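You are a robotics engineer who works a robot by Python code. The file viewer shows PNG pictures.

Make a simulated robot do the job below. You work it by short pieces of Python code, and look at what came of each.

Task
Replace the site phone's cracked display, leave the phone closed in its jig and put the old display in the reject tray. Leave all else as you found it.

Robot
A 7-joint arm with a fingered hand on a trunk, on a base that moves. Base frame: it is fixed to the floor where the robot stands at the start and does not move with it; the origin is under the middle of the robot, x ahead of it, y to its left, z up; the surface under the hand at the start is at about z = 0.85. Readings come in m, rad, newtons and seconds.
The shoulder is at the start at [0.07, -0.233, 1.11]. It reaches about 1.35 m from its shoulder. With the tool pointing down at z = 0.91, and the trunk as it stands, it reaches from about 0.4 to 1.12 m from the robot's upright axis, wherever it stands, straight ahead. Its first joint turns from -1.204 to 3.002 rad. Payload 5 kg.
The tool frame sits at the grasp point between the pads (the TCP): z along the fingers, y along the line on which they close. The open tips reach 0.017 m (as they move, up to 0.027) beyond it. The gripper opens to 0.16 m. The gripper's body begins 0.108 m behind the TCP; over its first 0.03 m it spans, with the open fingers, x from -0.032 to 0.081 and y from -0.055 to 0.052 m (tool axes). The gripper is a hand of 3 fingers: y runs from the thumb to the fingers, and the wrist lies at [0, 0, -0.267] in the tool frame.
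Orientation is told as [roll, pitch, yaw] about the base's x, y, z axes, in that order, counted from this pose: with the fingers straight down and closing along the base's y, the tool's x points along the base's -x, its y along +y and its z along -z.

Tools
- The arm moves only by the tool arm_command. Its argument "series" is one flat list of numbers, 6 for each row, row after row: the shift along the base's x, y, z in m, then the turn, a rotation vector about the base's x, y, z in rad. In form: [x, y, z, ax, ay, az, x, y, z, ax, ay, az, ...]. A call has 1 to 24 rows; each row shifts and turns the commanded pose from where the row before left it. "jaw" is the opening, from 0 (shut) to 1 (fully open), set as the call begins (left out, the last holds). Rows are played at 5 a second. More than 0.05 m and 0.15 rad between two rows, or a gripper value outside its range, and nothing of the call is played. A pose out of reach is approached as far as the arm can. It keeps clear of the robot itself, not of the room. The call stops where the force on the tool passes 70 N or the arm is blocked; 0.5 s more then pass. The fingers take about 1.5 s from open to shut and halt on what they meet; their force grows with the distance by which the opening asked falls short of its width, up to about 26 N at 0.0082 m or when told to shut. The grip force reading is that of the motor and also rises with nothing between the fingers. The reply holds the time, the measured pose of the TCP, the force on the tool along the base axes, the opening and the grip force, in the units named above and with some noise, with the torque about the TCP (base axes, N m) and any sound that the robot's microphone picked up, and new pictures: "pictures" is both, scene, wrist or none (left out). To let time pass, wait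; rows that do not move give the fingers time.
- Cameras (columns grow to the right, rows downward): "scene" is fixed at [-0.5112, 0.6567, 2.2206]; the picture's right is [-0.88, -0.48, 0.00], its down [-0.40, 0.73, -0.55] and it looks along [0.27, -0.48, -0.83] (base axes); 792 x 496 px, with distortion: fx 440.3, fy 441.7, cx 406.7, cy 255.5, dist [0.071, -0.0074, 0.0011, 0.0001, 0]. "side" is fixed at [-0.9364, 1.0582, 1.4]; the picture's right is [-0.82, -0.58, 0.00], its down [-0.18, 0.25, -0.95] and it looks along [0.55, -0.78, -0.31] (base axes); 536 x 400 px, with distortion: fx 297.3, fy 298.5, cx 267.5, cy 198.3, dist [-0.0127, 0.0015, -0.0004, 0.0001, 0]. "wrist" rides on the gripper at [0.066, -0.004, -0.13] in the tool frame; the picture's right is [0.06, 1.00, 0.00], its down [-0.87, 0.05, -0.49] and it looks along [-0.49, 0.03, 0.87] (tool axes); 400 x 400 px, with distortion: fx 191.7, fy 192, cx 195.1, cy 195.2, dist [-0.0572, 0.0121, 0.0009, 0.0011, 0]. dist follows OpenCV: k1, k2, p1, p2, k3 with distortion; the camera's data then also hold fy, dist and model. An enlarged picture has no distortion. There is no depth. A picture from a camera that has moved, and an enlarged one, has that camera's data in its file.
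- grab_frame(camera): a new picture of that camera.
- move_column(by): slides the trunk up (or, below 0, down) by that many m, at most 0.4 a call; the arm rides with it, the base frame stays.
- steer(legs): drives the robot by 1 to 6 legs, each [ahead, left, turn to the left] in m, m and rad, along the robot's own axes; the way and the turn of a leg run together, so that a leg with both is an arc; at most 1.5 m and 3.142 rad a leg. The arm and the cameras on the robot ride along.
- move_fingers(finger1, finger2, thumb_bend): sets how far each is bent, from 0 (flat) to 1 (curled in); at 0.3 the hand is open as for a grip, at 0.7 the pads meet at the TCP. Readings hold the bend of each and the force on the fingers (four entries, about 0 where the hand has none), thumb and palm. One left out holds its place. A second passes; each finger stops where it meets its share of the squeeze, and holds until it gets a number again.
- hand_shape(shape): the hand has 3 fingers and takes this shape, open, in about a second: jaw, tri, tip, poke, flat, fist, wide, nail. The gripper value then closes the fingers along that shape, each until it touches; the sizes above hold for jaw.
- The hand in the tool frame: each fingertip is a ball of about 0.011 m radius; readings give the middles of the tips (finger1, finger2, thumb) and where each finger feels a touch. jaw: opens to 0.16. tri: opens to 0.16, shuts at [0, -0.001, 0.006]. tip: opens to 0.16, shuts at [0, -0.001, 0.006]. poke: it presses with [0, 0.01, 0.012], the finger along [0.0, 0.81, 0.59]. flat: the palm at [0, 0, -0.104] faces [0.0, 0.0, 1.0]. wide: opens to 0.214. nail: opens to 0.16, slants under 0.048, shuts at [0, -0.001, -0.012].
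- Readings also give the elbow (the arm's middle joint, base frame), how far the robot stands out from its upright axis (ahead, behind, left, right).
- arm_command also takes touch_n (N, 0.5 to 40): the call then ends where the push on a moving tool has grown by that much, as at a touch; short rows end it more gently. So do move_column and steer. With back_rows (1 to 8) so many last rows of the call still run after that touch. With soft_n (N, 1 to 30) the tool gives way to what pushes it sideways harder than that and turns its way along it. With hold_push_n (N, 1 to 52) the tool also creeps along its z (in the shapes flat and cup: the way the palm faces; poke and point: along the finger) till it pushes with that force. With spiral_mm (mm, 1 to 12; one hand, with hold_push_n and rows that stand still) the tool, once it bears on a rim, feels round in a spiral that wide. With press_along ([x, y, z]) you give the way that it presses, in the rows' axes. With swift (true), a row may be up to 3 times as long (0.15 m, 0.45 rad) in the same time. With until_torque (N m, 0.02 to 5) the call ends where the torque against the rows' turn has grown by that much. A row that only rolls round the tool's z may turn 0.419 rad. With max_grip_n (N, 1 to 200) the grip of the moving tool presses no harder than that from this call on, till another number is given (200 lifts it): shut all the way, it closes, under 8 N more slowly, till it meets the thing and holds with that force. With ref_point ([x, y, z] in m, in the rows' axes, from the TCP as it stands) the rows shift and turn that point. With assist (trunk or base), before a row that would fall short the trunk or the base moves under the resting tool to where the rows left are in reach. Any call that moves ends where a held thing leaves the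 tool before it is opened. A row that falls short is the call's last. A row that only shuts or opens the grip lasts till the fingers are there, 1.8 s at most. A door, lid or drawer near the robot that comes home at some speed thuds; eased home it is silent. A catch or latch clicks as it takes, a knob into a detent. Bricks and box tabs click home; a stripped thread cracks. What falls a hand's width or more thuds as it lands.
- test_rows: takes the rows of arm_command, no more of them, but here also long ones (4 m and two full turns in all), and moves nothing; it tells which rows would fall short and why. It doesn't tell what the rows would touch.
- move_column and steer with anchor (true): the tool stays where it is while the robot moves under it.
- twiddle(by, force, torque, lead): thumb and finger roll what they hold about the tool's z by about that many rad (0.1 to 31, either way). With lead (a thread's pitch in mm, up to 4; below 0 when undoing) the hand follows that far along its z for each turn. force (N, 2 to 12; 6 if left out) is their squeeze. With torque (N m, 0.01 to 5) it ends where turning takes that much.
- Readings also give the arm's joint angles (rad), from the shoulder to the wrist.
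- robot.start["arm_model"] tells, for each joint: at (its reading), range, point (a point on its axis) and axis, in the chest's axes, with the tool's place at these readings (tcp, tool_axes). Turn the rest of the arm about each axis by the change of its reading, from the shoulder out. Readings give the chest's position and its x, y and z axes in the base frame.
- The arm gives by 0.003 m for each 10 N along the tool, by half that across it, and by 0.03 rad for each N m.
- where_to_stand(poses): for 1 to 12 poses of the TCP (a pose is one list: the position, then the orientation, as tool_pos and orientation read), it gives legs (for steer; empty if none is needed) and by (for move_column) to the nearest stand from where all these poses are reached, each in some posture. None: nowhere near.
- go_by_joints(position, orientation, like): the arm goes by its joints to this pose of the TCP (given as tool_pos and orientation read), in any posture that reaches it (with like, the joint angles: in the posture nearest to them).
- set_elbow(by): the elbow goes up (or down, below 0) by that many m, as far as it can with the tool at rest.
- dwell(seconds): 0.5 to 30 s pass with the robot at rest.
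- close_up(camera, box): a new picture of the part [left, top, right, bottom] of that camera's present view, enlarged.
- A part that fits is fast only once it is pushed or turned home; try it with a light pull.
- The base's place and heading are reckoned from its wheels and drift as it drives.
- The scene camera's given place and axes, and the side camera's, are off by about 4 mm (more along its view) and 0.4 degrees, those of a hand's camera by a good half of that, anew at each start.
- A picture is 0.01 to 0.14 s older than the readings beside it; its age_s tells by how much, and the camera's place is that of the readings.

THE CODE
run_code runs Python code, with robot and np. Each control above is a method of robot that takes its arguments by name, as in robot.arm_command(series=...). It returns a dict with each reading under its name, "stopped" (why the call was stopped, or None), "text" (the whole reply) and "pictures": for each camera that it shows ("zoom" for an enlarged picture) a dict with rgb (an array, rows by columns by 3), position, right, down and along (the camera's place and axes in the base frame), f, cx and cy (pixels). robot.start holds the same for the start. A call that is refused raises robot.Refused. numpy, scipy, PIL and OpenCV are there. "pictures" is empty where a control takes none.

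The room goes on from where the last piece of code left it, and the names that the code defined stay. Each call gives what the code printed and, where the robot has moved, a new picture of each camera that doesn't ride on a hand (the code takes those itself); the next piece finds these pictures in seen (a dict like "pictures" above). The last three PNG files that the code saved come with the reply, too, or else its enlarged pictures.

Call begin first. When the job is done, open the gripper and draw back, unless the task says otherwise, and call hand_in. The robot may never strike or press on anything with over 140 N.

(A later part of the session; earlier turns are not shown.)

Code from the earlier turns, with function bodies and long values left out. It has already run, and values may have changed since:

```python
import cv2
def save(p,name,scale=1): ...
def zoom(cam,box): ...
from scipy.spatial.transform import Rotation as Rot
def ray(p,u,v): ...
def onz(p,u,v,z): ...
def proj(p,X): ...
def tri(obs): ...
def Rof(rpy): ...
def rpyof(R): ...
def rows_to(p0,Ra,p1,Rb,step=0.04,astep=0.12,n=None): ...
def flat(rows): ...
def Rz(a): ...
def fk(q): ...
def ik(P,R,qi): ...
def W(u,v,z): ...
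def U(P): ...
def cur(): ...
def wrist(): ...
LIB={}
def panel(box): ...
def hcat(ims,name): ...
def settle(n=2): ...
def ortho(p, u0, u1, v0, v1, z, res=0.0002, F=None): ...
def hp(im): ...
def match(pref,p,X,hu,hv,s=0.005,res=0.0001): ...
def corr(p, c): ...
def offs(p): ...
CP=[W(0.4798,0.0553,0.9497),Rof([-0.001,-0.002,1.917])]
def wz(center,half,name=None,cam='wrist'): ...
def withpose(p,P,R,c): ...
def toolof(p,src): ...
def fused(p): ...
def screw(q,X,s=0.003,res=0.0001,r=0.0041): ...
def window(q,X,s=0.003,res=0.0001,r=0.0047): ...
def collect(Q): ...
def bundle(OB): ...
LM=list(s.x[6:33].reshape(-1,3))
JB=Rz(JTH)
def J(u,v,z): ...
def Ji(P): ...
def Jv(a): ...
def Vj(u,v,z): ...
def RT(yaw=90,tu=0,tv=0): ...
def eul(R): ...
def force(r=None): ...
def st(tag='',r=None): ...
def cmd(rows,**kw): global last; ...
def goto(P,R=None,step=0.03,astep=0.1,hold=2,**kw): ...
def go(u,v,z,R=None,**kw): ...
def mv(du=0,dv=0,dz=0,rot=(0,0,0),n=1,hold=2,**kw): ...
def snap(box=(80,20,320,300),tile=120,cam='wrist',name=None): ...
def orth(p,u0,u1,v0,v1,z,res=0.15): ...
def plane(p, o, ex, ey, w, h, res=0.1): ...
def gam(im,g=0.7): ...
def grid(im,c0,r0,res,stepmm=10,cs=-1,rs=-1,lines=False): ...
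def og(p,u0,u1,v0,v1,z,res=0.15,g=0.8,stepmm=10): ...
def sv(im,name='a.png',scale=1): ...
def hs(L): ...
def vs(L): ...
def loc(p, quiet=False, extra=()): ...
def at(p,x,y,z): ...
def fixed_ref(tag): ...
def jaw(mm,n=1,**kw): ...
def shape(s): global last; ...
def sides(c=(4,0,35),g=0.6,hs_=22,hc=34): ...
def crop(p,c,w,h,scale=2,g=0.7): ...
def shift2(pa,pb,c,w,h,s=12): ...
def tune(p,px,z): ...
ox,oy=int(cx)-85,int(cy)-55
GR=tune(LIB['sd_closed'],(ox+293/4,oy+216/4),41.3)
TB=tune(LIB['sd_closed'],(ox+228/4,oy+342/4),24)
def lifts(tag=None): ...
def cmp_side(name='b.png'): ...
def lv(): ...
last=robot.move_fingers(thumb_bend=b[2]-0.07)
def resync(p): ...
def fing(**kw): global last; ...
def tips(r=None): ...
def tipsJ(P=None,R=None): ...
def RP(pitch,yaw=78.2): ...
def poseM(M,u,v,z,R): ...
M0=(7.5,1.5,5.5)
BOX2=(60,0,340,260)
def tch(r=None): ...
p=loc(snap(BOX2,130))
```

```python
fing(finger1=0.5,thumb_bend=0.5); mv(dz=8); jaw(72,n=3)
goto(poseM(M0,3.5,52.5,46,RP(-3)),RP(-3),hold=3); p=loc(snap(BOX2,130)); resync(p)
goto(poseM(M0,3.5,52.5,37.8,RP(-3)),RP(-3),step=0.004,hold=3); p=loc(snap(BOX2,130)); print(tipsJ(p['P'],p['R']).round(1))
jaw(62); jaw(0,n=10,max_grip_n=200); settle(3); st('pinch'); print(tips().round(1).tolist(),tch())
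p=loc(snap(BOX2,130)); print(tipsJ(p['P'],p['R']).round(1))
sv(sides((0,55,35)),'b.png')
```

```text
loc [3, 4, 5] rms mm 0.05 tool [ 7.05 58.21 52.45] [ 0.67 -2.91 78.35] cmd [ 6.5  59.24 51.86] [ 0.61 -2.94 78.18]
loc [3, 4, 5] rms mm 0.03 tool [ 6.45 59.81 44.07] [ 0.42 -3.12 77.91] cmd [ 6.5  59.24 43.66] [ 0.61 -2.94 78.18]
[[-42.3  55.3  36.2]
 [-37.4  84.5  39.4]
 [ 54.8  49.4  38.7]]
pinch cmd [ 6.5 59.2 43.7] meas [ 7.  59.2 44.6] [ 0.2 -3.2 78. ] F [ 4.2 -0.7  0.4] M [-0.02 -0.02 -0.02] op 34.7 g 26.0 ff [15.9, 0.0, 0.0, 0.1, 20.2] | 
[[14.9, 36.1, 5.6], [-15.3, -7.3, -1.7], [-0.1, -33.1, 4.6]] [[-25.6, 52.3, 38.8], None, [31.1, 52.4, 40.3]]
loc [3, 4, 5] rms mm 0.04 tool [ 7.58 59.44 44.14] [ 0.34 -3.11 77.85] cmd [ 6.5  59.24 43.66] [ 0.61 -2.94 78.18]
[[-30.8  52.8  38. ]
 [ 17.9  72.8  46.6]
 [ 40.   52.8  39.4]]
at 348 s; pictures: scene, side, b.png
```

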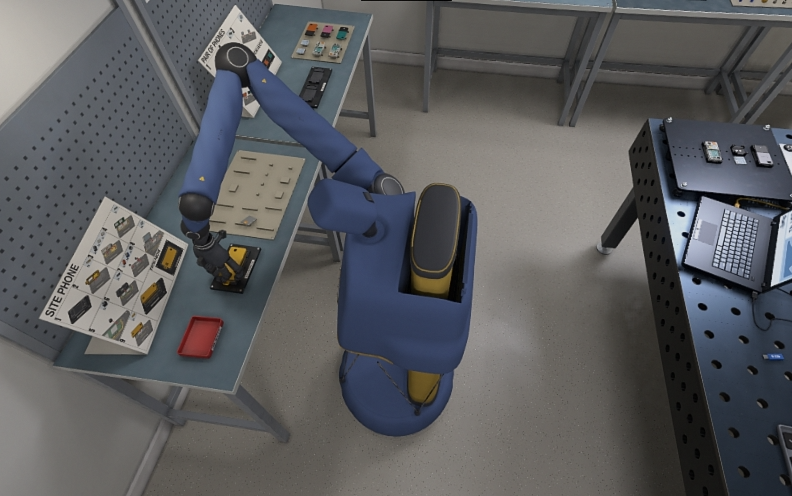

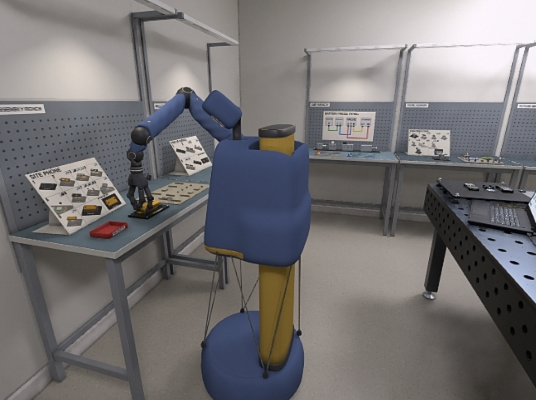

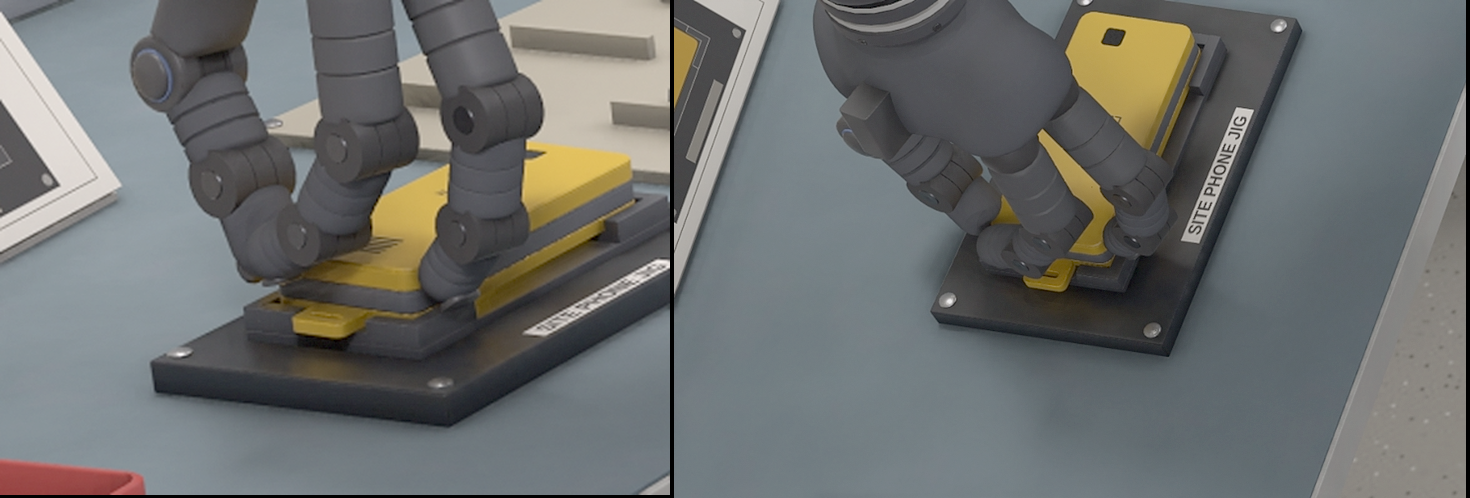

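```python
print(last['bend'])
fing(finger2=0.70); settle(2); st('f2'); print(tips().round(1).tolist(),tch(),last['bend'])
FE=tune(LIB['sd_closed'],(ox+545/4,oy+78/4),41.3)
def lifts2():
    b=zoom('side',[105,175,195,242]); a=LIB['sd_closed']; LIB['sd_now']=b
    return 'win %s tab %s'%(shift2(a,b,FE,22,9),shift2(a,b,TB-[0,0,2],22,7))
print(lifts2()); cmp_side()
```

```text
[0.57, 0.77, 0.58]
f2 cmd [ 6.5 59.2 43.7] meas [ 6.9 59.3 44.6] [ 0.2 -3.2 78. ] F [ 4.  -0.7  0.1] M [-0.   -0.04  0.03] op 57.1 g 18.2 ff [16.0, 0.0, 0.0, 0.0, 20.1] | 
[[14.9, 36.1, 5.6], [-15.2, 10.6, 6.3], [-0.1, -33.1, 4.6]] [[-24.8, 52.3, 36.9], None, [30.9, 52.4, 40.4]] [0.57, 0.7, 0.58]
win [-11.2    7.17   0.43] tab [ 1.15 -3.88  0.68]
at 349 s; pictures: scene, side, b.png
```

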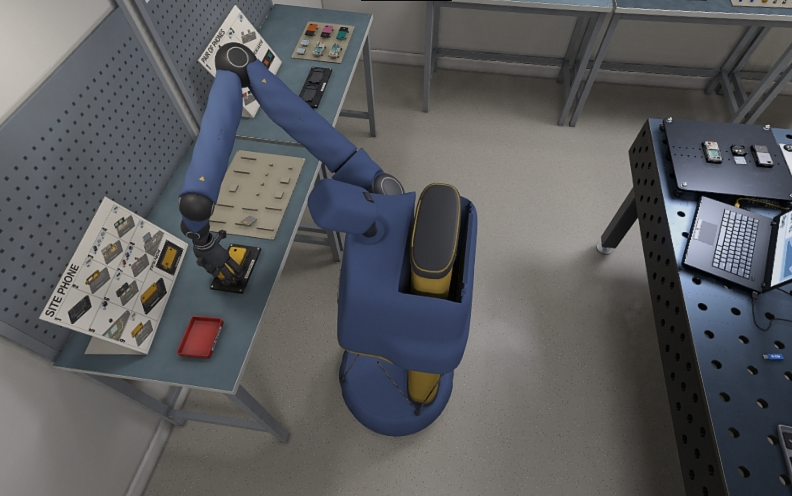

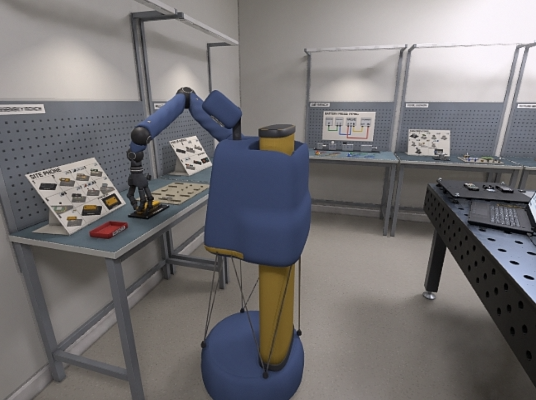

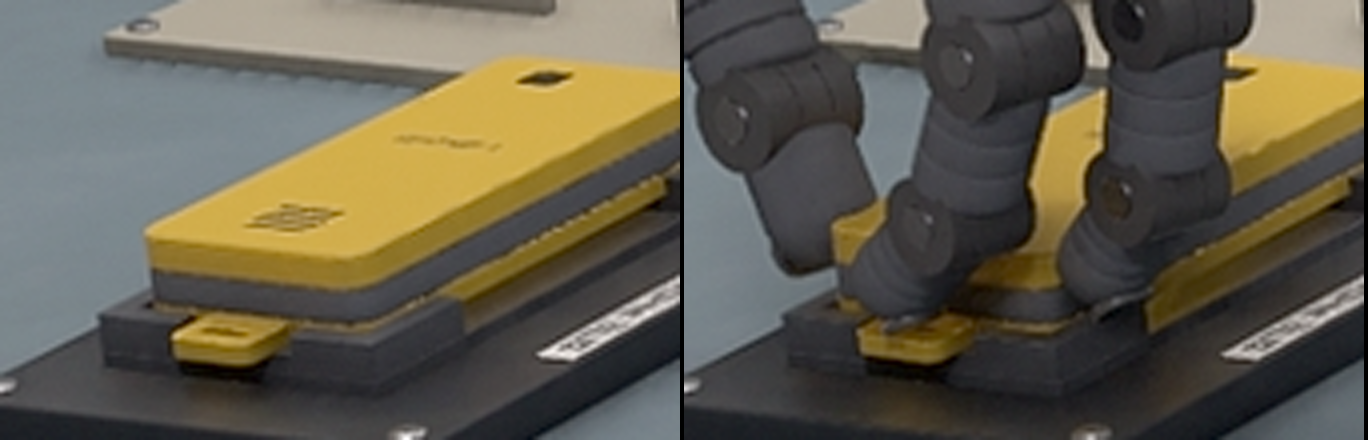

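```python
a=LIB['sd_closed']; dS=(proj(a,J(*GR))[0]-proj(a,J(4,47,41.3))[0])/a['f']
a=LIB['sc_closed']; X,mx=screw(a,LM[7],s=0.02); X2,mx2=screw(a,LM[8],s=0.02); print(Ji(X),mx,Ji(X2),mx2)
dC=(proj(a,X)[0]-proj(a,LM[7])[0])/a['f']; print(dS,dC)
def fixcam(p,cam):
    p=dict(p); d=dS if cam=='side' else dC; p['cx']+=d[0]*p['f']; p['cy']+=d[1]*p['f']; return p
def fx(tag=None):
    a=fixcam(zoom('scene',[168,225,300,308]),'scene'); b=fixcam(zoom('side',[105,175,195,242]),'side'); LIB['SC']=a; LIB['SD']=b
    if tag: LIB['SC_'+tag]=a; LIB['SD_'+tag]=b
    return a,b
LIB['SC_closed']=fixcam(LIB['sc_closed'],'scene'); LIB['SD_closed']=fixcam(LIB['sd_closed'],'side')
def far_end(ref='closed',z=37):
    fx(); return shift2(LIB['SD_'+ref],LIB['SD'],(-20,-60,z),20,14,s=10)
def cmp2(ref='closed',name='b.png'):
    sv(hs([crop(LIB['SD_'+ref],(0,5,32),220,130,3),crop(LIB['SD'],(0,5,32),220,130,3)]),name)
jaw(70,n=3); mv(dz=7,du=2)
def RP(pitch,yaw=78.2,roll=0): return JB@Rot.from_rotvec([np.radians(-pitch),0,0]).as_matrix()@Rot.from_rotvec([0,np.radians(roll),0]).as_matrix()@Rof([0,0,np.radians(yaw)])
M0=(7.5,3.5,5.2); Rg=RP(-3,78.2,1.0)
goto(poseM(M0,3.5,52.5,45,Rg),Rg,hold=3); p=loc(snap(BOX2,130)); resync(p)
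goto(poseM(M0,3.5,52.5,37.2,Rg),Rg,step=0.004,hold=3); p=loc(snap(BOX2,130)); print(tipsJ(p['P'],p['R']).round(1))
jaw(62); jaw(0,n=10,max_grip_n=200); fing(finger2=0.70); settle(3); st('pinch'); print(tips().round(1).tolist(),tch())
p=loc(snap(BOX2,130)); print(tipsJ(p['P'],p['R']).round(1)); print(far_end()); cmp2()
```

```text
[-43.64    77.4298  12.6552] 0.9010142087936401 [-41.8661 -99.9628  12.8813] 0.9644452333450317
[0.0035 0.0027] [-0.002  -0.0067]
loc [3, 4, 5] rms mm 0.06 tool [ 7.59 59.57 51.08] [ 1.41 -2.82 77.84] cmd [ 8.55 58.85 50.45] [ 1.59 -2.73 78.19]
loc [3, 4, 5] rms mm 0.01 tool [ 9.26 58.5  42.51] [ 1.42 -2.84 78.3 ] cmd [ 8.55 58.85 42.65] [ 1.59 -2.73 78.19]
[[-39.1  53.5  35.5]
 [-31.9  83.4  38.5]
 [ 55.6  49.2  36.6]]
pinch cmd [ 8.5 58.8 42.7] meas [10.3 58.1 44.4] [ 1.1 -2.9 78.3] F [ 4.5 -0.8  0.1] M [ 0.05 -0.05  0.  ] op 56.9 g 19.1 ff [16.5, 1.7, 0.0, 0.1, 20.5] | 
[[15.3, 40.0, 6.4], [-15.2, 12.3, 6.3], [0.2, -29.5, 3.5]] [[-25.7, 51.7, 38.9], [1.9, 70.4, 26.9], [30.2, 52.2, 39.4]]
loc [3, 4, 5] rms mm 0.01 tool [10.69 58.37 42.78] [ 1.32 -2.86 78.24] cmd [ 8.55 58.85 42.65] [ 1.59 -2.73 78.19]
[[-31.7  51.9  36.6]
 [  1.7  76.1  37.5]
 [ 39.5  52.4  38.6]]
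[ 0.24 -0.    0.99]
at 359 s; pictures: scene, side, b.png
```

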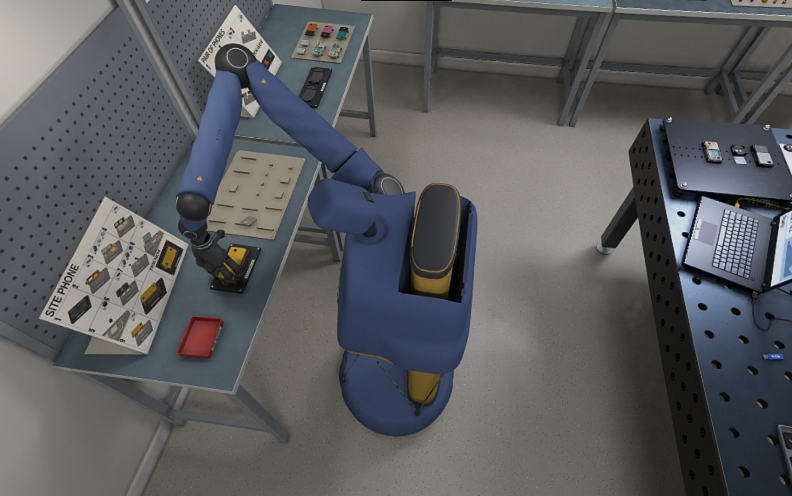

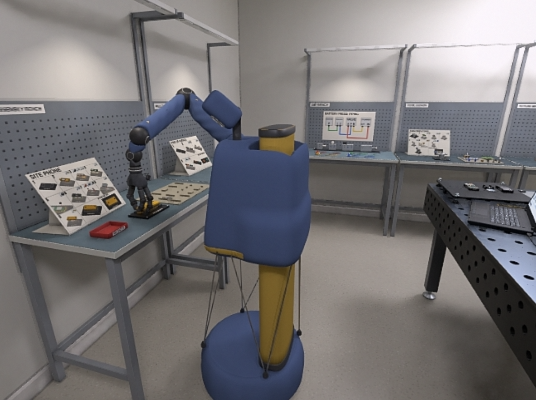

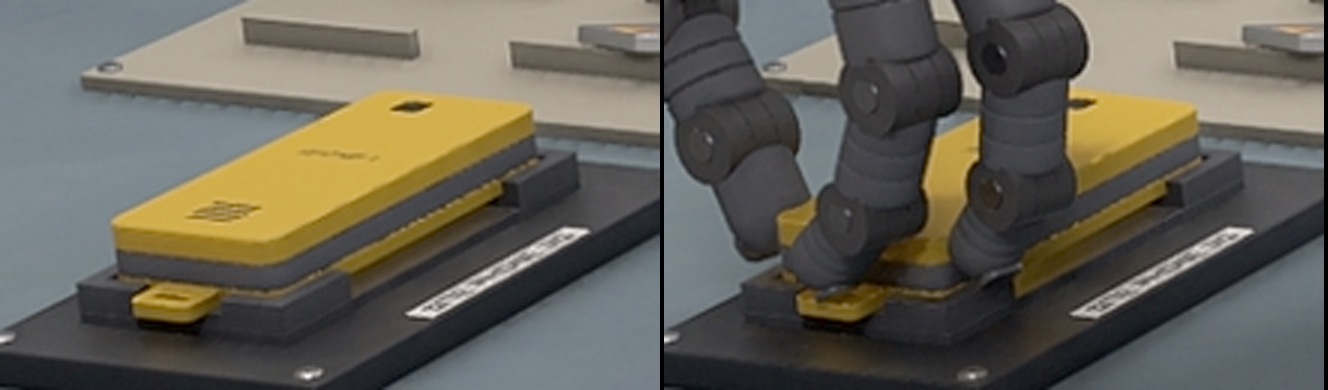

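```python
def rock(M,du=0,dv=0,dz=0,rot=(0,0,0),hold=1,n=1,**kw):
    X=CP[0]+CP[1]@np.array(M)/1000+Vj(du,dv,dz)/1000; R=Rot.from_rotvec(Vj(*np.radians(rot))).as_matrix()@CP[1]
    return cmd(rows_to(CP[0],CP[1],X-R@np.array(M)/1000,R,n=n)+[[0]*6]*hold,**kw)
Mc=(7.6,5.2,5.2)
mv(du=1.8,dv=-1.5); st('pre')
for i in range(4):
    if force()[1]>4.5: break
    mv(dv=-1.0); st('pre')
for i in range(8):
    rock(Mc,rot=(-2,0,0),dz=0.6 if force()[2]>1.5 else 0,hold=2); st(i); fe=far_end(); print('    ',tch(),fe)
    if fe[1]>1.5 or last['finger forces'][1]>12 or last['stopped']: break
cmp2()
```

```text
pre cmd [10.3 57.3 42.7] meas [11.2 58.6 43.6] [ 1.4 -2.7 78.1] F [1.8 1.4 1.8] M [ 0.05  0.09 -0.02] op 57.0 g 20.0 ff [17.6, 3.4, 0.0, 0.0, 19.1] | 
pre cmd [10.3 56.3 42.7] meas [11.4 58.3 43.7] [ 1.4 -2.7 78.1] F [1.6 3.2 1. ] M [ 0.11  0.04 -0.07] op 57.0 g 20.2 ff [17.5, 3.1, 0.1, 0.0, 19.0] | 
pre cmd [10.3 55.3 42.7] meas [13.3 57.  42.2] [ 1.4 -2.8 78.1] F [3.  6.6 0.5] M [ 0.08  0.01 -0.09] op 57.0 g 20.0 ff [16.8, 2.5, 0.0, 0.0, 19.5] | 
0 cmd [10.3 55.5 42.4] meas [13.3 56.8 42.5] [ 1.3 -1.1 78.2] F [1.9 5.2 2.4] M [ 0.1  -0.01 -0.03] op 57.0 g 20.1 ff [16.4, 4.3, 0.1, 0.0, 19.6] | heard: pop
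     [[-23.5, 49.6, 37.1], [12.7, 67.8, 25.7], [33.0, 50.9, 38.2]] [0.49 0.26 0.97]
1 cmd [10.3 55.7 42.8] meas [13.3 57.  42.5] [ 0.6  1.  78.4] F [3.7 4.3 0.9] M [ 0.1  -0.01 -0.1 ] op 57.0 g 20.2 ff [16.2, 3.4, 0.1, 0.0, 20.2] | 
     [[-22.3, 49.8, 36.6], [10.4, 76.8, 22.7], [32.0, 51.3, 38.5]] [-8.8  -2.06  0.9 ]
2 cmd [10.3 55.9 42.6] meas [10.5 57.4 43.6] [ 0.4  2.9 78.1] F [5.3 3.7 2.3] M [ 0.16 -0.03 -0.11] op 57.0 g 21.8 ff [16.5, 7.2, 0.1, 0.0, 19.9] | 
     [[-25.9, 49.8, 38.2], [5.2, 79.7, 24.7], [29.5, 51.4, 39.9]] [-8.31  2.83  0.9 ]
at 365 s; pictures: scene, side, b.png
```

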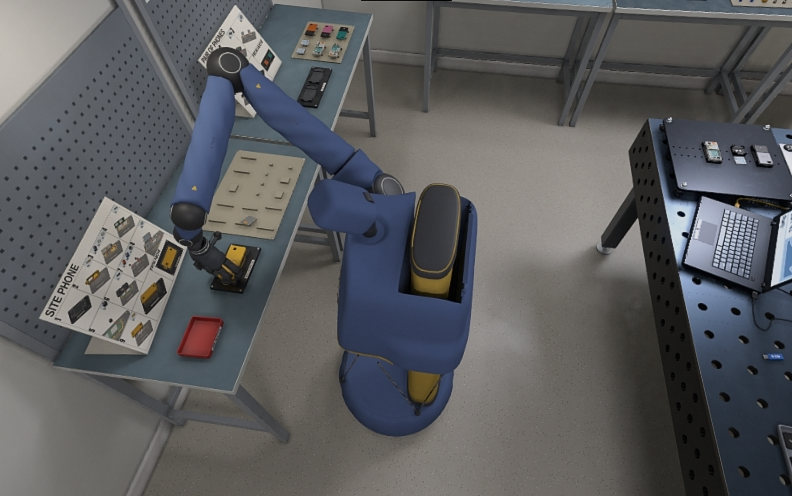

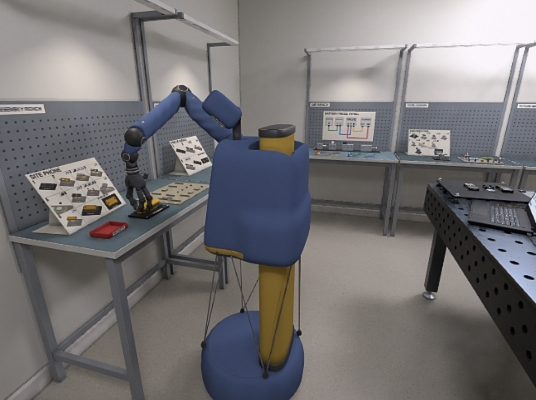

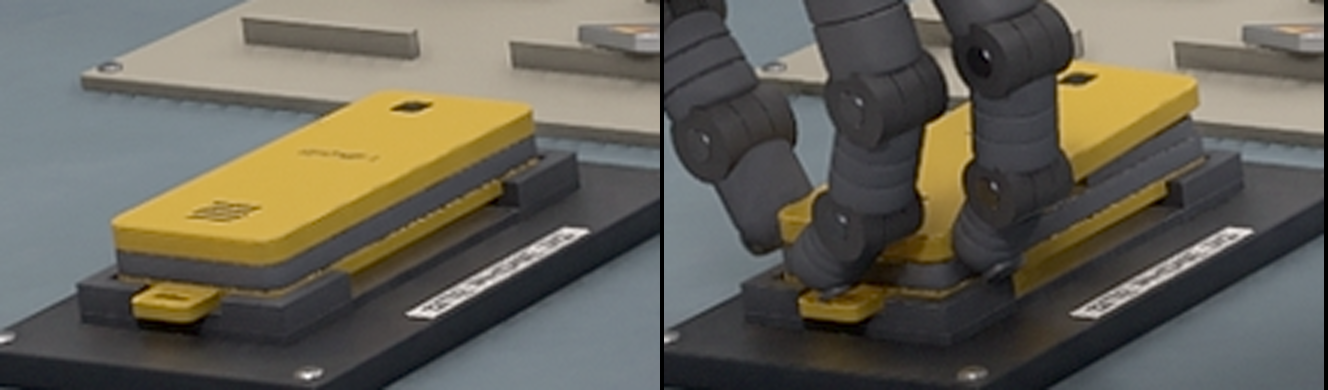

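```python
mv(du=1.5,dv=2.0,hold=2); st()
mv(dz=3,hold=2); st(); mv(dz=3,hold=2); st(); fx(); im1=crop(LIB['SD'],(0,5,36),220,130,3)
if force()[2]>-1.0:
    mv(dz=14,n=4,hold=2); st()
fx(); sv(hs([im1,crop(LIB['SD'],(0,5,36),220,130,3)]),'b.png')
p=loc(snap(BOX2,130)); sv(gam(p['rgb'],0.7),'a.png',0.8)
```

```text
cmd [11.8 57.9 42.6] meas [12.4 57.6 44.3] [ 0.5  3.  78.2] F [ 0.2 -1.3  5.6] M [ 0.13  0.03 -0.04] op 57.0 g 21.8 ff [17.9, 7.1, 0.1, 0.1, 18.6] | 
 cmd [11.8 57.9 45.6] meas [13.5 58.8 45.4] [ 0.4  3.3 78.3] F [-0.4  0.1  0.1] M [ 0.02 -0.02  0.  ] op 57.0 g 18.5 ff [18.3, 0.0, 0.0, 0.0, 18.3] | 
 cmd [11.8 57.9 48.6] meas [12.4 58.  48.3] [ 0.4  3.3 78.3] F [-0.1 -0.2 -0.3] M [ 0.02 -0.05  0.  ] op 57.0 g 18.2 ff [18.3, 0.1, 0.0, 0.0, 18.4] | 
 cmd [11.8 57.9 62.6] meas [13.5 57.2 62.1] [ 0.4  3.3 78.3] F [-0.2  0.1  0.3] M [ 0.03 -0.02  0.  ] op 57.0 g 17.7 ff [18.3, 0.0, 0.0, 0.0, 18.3] | 
loc [3, 4] rms mm 0.00 tool [13.04 57.28 62.29] [ 0.39  3.18 78.25] cmd [11.85 57.88 62.59] [ 0.36  3.14 78.18]
at 369 s; pictures: scene, side, b.png, a.png
```

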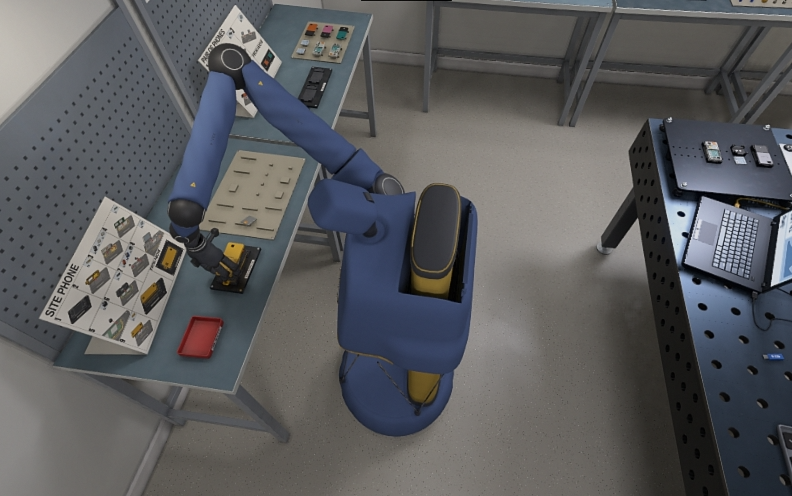

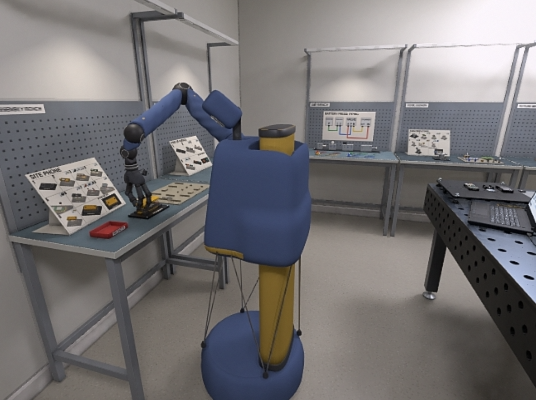

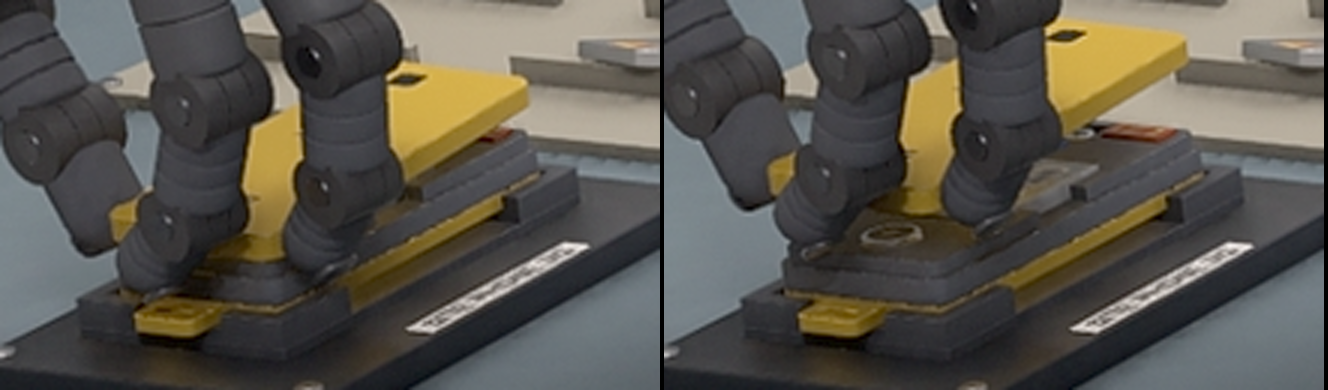

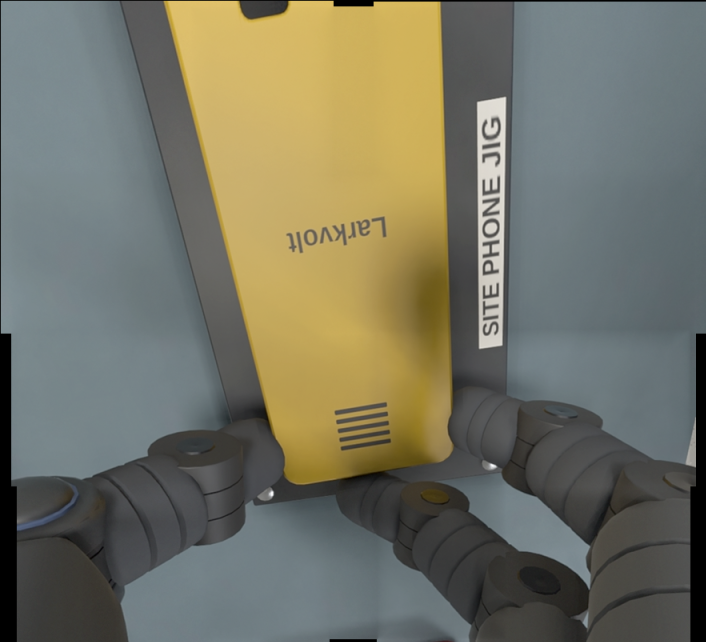

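```python
def shift3(pa,pb,c,dz,w,h,s=8):
    x,y=proj(pa,J(*c))[0]; x=int(x);y=int(y); d=np.round(proj(pb,J(c[0],c[1],c[2]+dz))[0]-proj(pa,J(*c))[0]).astype(int); k=4
    def g(p,x,y,m):
        im=p['rgb'][y-h//2-m:y+h//2+m,x-w//2-m:x+w//2+m].astype(np.float32); return cv2.resize(im[...,0]-im[...,2],None,fx=k,fy=k,interpolation=cv2.INTER_CUBIC)
    m=cv2.matchTemplate(g(pb,x+d[0],y+d[1],s),g(pa,x,y,0),cv2.TM_CCOEFF_NORMED); _,mx,_,(j,i)=cv2.minMaxLoc(m)
    dd=np.linalg.norm(J(*c)-pa['position'])/pa['f']*1000
    return np.array([(j/k-s)*dd,dz-(i/k-s)*dd/0.95,mx]).round(2)
print(shift3(LIB['SD_closed'],LIB['SD'],(12,-51,41),26,22,10),shift3(LIB['SD_closed'],LIB['SD'],(30,61,38),18,8,14))
Mc=(tips()[0]+tips()[2])/2; print(Mc,Ji(CP[0]+CP[1]@Mc/1000))
rock(Mc,dz=30,rot=(4,0,0),n=3)
Rc=CP[1].copy()
goto(poseM(Mc,146.5,-428,85,Rc),Rc,step=0.025); st()
goto(poseM(Mc,146.5,-428,30,Rc),Rc,step=0.015); st()
p=snap((40,0,360,260),130); sv(gam(p['rgb'],0.8),'a.png',0.8); sv(sides((146,-470,25)),'b.png')
```

```text
[ 3.44 28.07  0.5 ] [ 0.24 20.98  0.98]
[7.65 7.15 4.85] [ 3.2031 51.6173 58.207 ]
 cmd [ 155.1 -422.1   89.8] meas [ 155.9 -421.9   89.3] [ 1.4 -0.5 78.3] F [ 0.1 -0.2 -0.2] M [ 0.05 -0.02 -0.02] op 57.0 g 18.6 ff [18.3, 0.0, 0.1, 0.0, 18.3] | 
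 cmd [ 155.1 -422.1   34.8] meas [ 157.  -421.9   34. ] [ 1.  -0.7 78.3] F [-0.1  0.2 -0.1] M [ 0.04 -0.01  0.04] op 57.0 g 17.5 ff [18.3, 0.0, 0.1, 0.0, 18.4] |
at 377 s; pictures: scene, side, a.png, b.png
```

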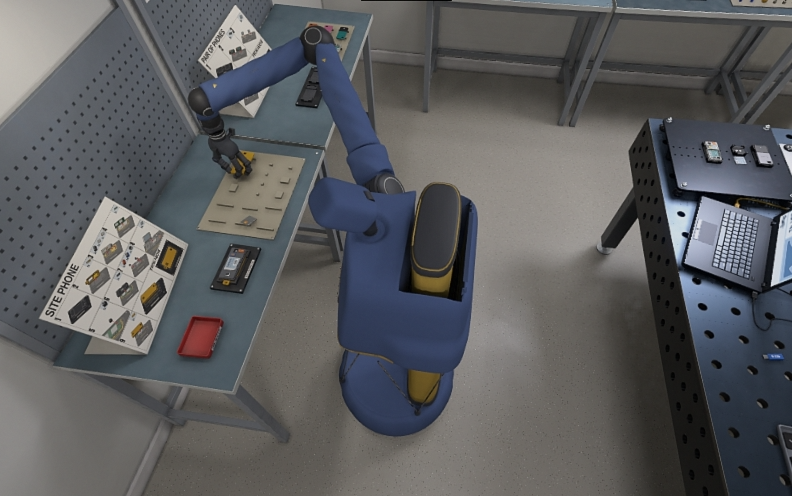

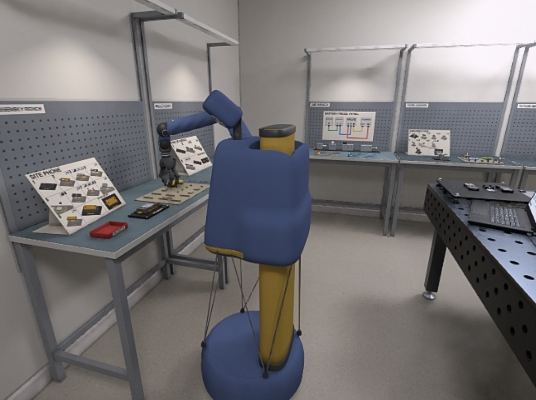

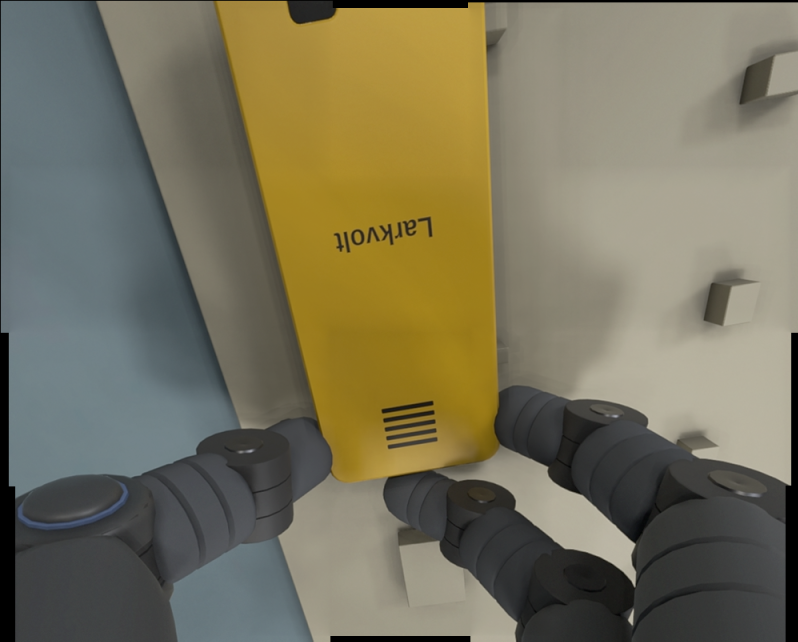

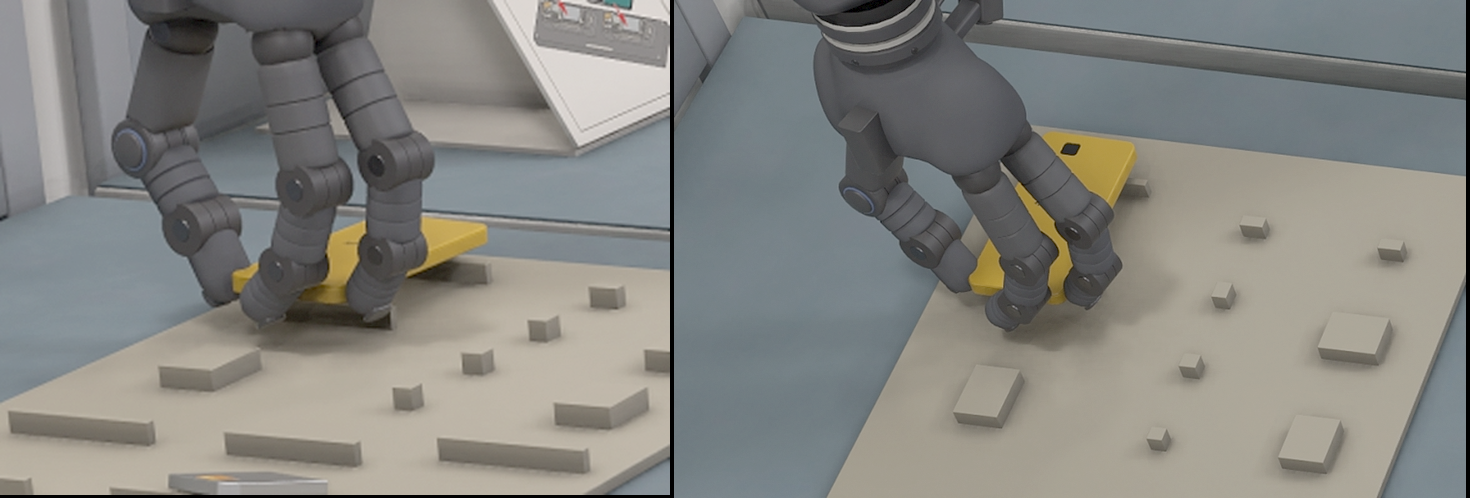

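```python
mv(du=-1.5,hold=1)
mv(dz=-16,n=16,hold=0,touch_n=1.5); settle(2); st('touch'); print(tch())
jaw(74,n=3); st('open'); mv(dz=25,n=3); st()
go(146,-480,90,RT(90),hold=3); pcv=snap((60,0,340,260),130,name='cover_rest')
sv(og(pcv,100,195,-560,-400,22.5,0.25),'b.png')
go(4,0,110,RT(90)); jaw(110); go(4,50,75,RT(90),hold=3); po=loc(snap((90,0,310,250),75,name='open1'))
sv(og(po,-35,45,-80,85,38,0.125),'a.png')
```

```text
touch cmd [ 155.7 -422.1   25.1] meas [ 155.4 -420.9   24.7] [ 1.1 -0.7 78.3] F [-0.2 -0.6  0.9] M [-0.01  0.08  0.01] op 57.0 g 18.2 ff [18.2, 0.1, 0.1, 0.0, 18.3] | 
[[117.8, -427.1, 19.7], None, [173.9, -426.6, 20.8]]
open cmd [ 155.7 -422.1   25.1] meas [ 155.3 -420.9   24.7] [ 1.1 -0.7 78.2] F [ 0.1 -0.1  0.3] M [0.02 0.02 0.02] op 74.5 g 0.1 ff [0.0, 0.0, 0.0, 0.1, 0.0] | 
 cmd [ 155.7 -422.1   50.1] meas [ 154.8 -420.2   49.2] [ 1.  -0.7 78.4] F [-0.1 -0.3  0.3] M [-0.03  0.04 -0.01] op 74.4 g 0.0 ff [0.0, 0.1, 0.0, 0.0, 0.0] | 
loc [3, 4, 5, 7] rms mm 0.04 tool [ 3.34 49.96 73.97] [ 0.01  0.08 90.21] cmd [ 4. 50. 75.] [ 0.  0. 90.]
at 391 s; pictures: scene, side, b.png, a.png
```

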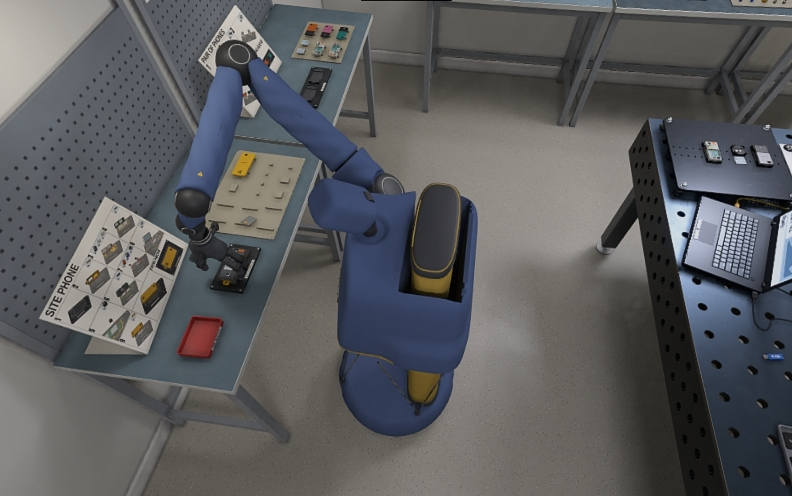

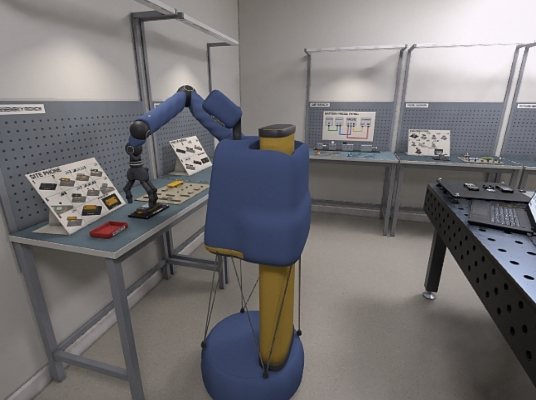

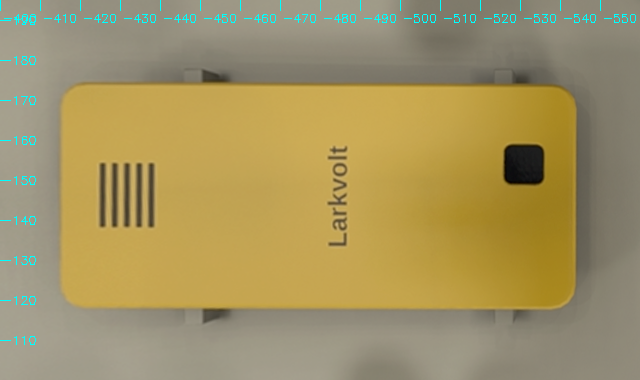

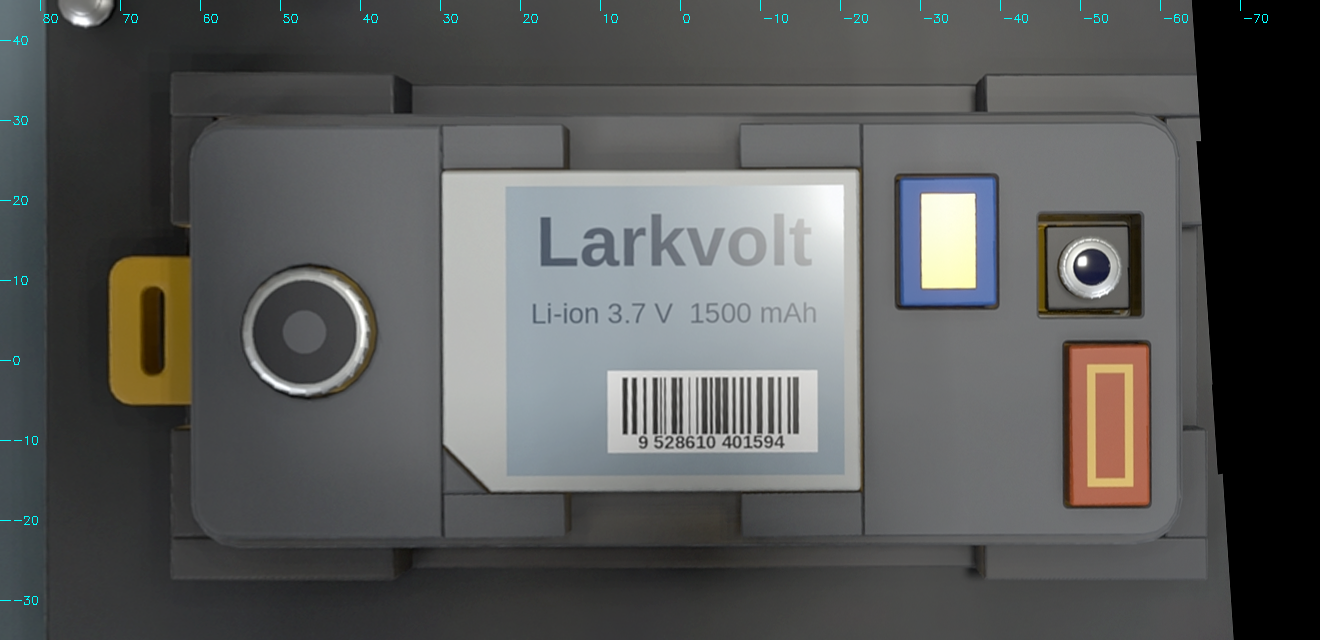

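```python
go(4,0,75,RT(90),hold=3); po2=loc(snap((90,20,310,270),75,name='open2'))
go(4,0,100,RT(45)); jaw(160); go(10,0,85,RT(0,0,-35),hold=3); po3=loc(snap((50,0,350,180),85,name='open_side'))
go(4,0,110,RT(45)); go(60,-200,130,RT(90)); fx('open')
im=plane(po3,(-22,80,50),(0,-1,0),(0,0,-1),160,35,0.125); sv(vs([grid(gam(im,0.6),80,50,0.125,5),cv2.resize(gam(po3['rgb'][::-1,::-1],0.6),None,fx=0.9,fy=0.9)]),'a.png')
```

```text
loc [3, 4, 5, 6, 7, 8] rms mm 0.05 tool [ 3.47  0.05 74.27] [ 0.03  0.04 90.21] cmd [ 4.  0. 75.] [ 0.  0. 90.]
loc [3, 4, 5, 6, 7, 8] rms mm 0.13 tool [ 8.84  0.09 83.97] [ -0.04 -34.87   0.2 ] cmd [10.  0. 85.] [  0. -35.  -0.]
at 404 s; pictures: scene, side, a.png
```

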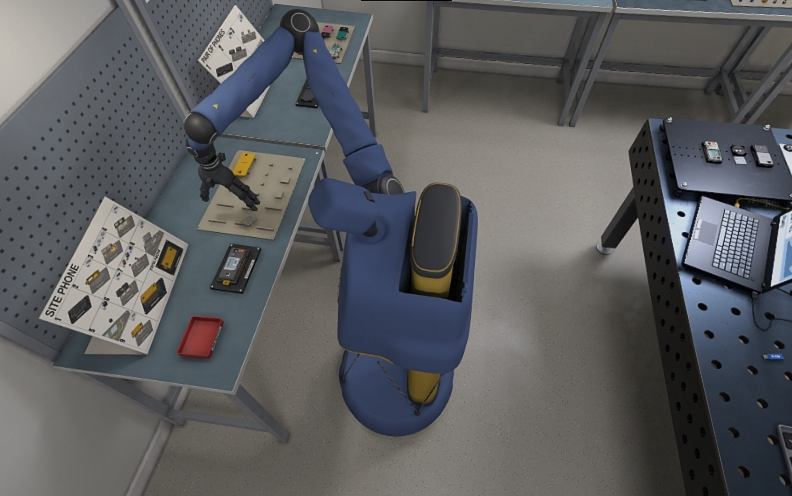

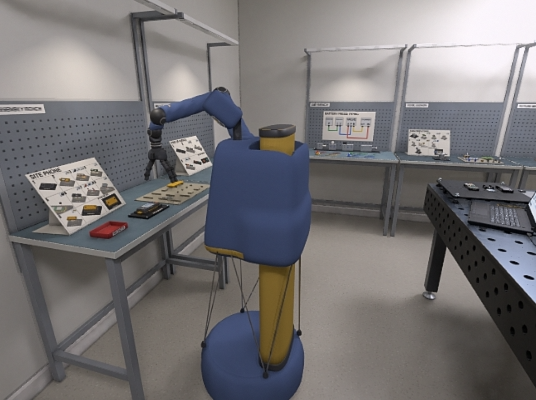

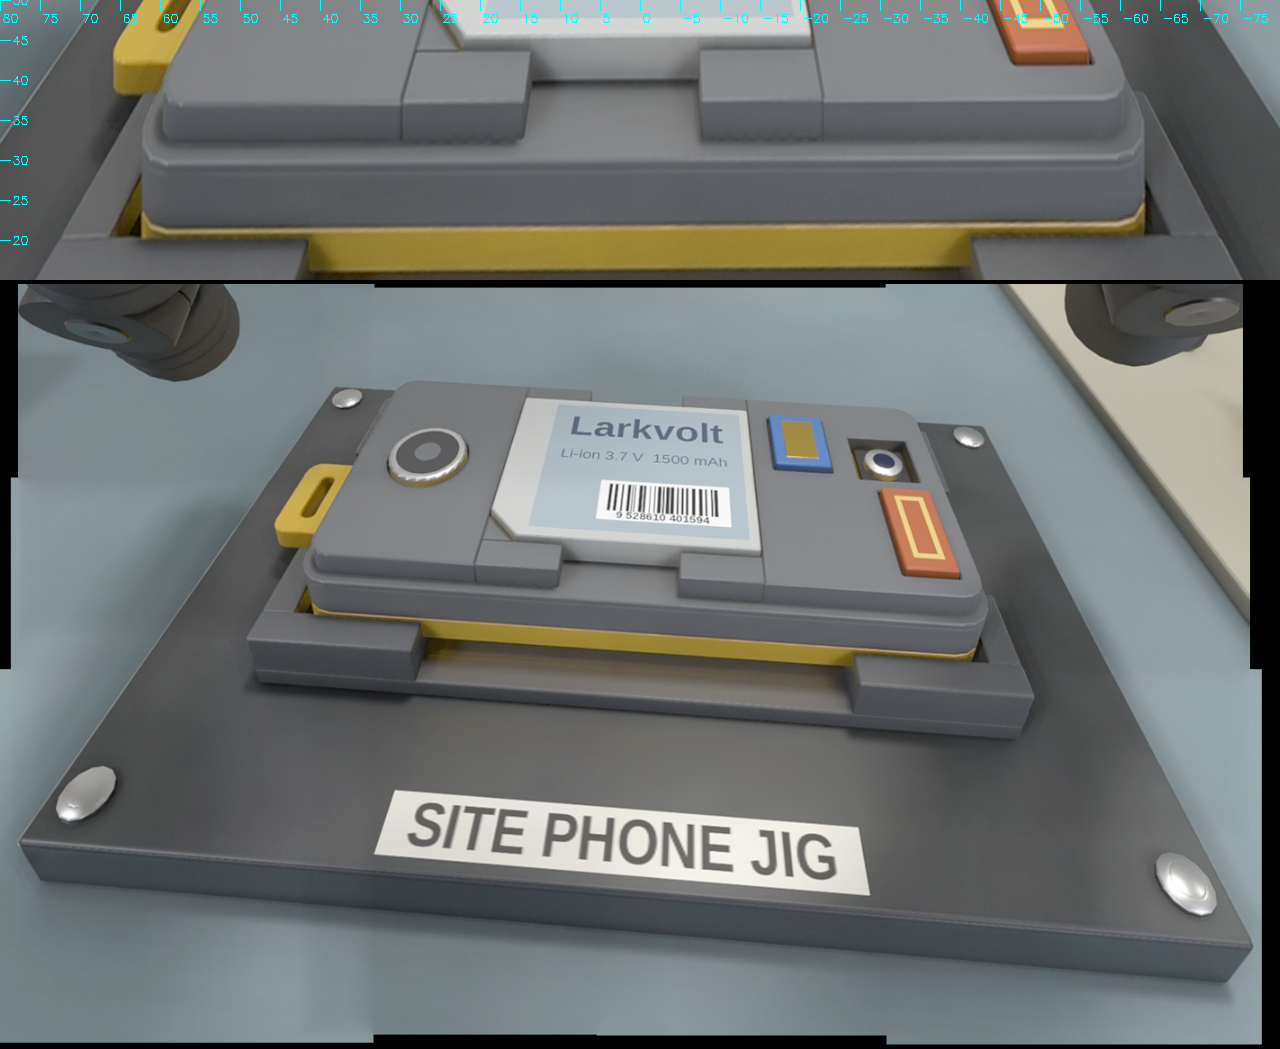

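```python
def heard(r=None): return [l for l in (r or last)['text'].split('\n') if l.startswith('heard')]
M0=(7.5,3.5,5.2); Rg=RP(-11,78.2,1.3)
jaw(72); goto(poseM(M0,3.7,52.5,70,Rg),Rg)
goto(poseM(M0,3.7,52.5,44,Rg),Rg,step=0.01,hold=3); p=loc(snap(BOX2,130)); resync(p)
goto(poseM(M0,3.7,52.5,33.6,Rg),Rg,step=0.004,hold=3); st(); p=loc(snap(BOX2,130)); print(tipsJ(p['P'],p['R']).round(1))
sv(sides((0,55,35)),'b.png')
```

```text
loc [3, 4, 5] rms mm 0.02 tool [ 6.98 58.44 48.36] [  3.43 -10.44  78.14] cmd [ 8.78 58.03 50.26] [  3.55 -10.5   78.  ]
 cmd [ 8.8 58.  39.9] meas [ 8.4 57.8 39.7] [  3.3 -10.4  78.2] F [ 0.1  0.5 -0.1] M [ 0.01 -0.    0.01] op 72.2 g 0.0 ff [0.1, 0.1, 0.1, 0.0, 0.0] | 
loc [3, 4, 5] rms mm 0.03 tool [ 9.13 57.55 39.7 ] [  3.4  -10.41  78.13] cmd [ 8.78 58.03 39.86] [  3.55 -10.5   78.  ]
[[-38.3  52.8  34. ]
 [-32.9  82.5  39.4]
 [ 56.2  49.5  31.7]]
at 411 s; pictures: scene, side, b.png
```

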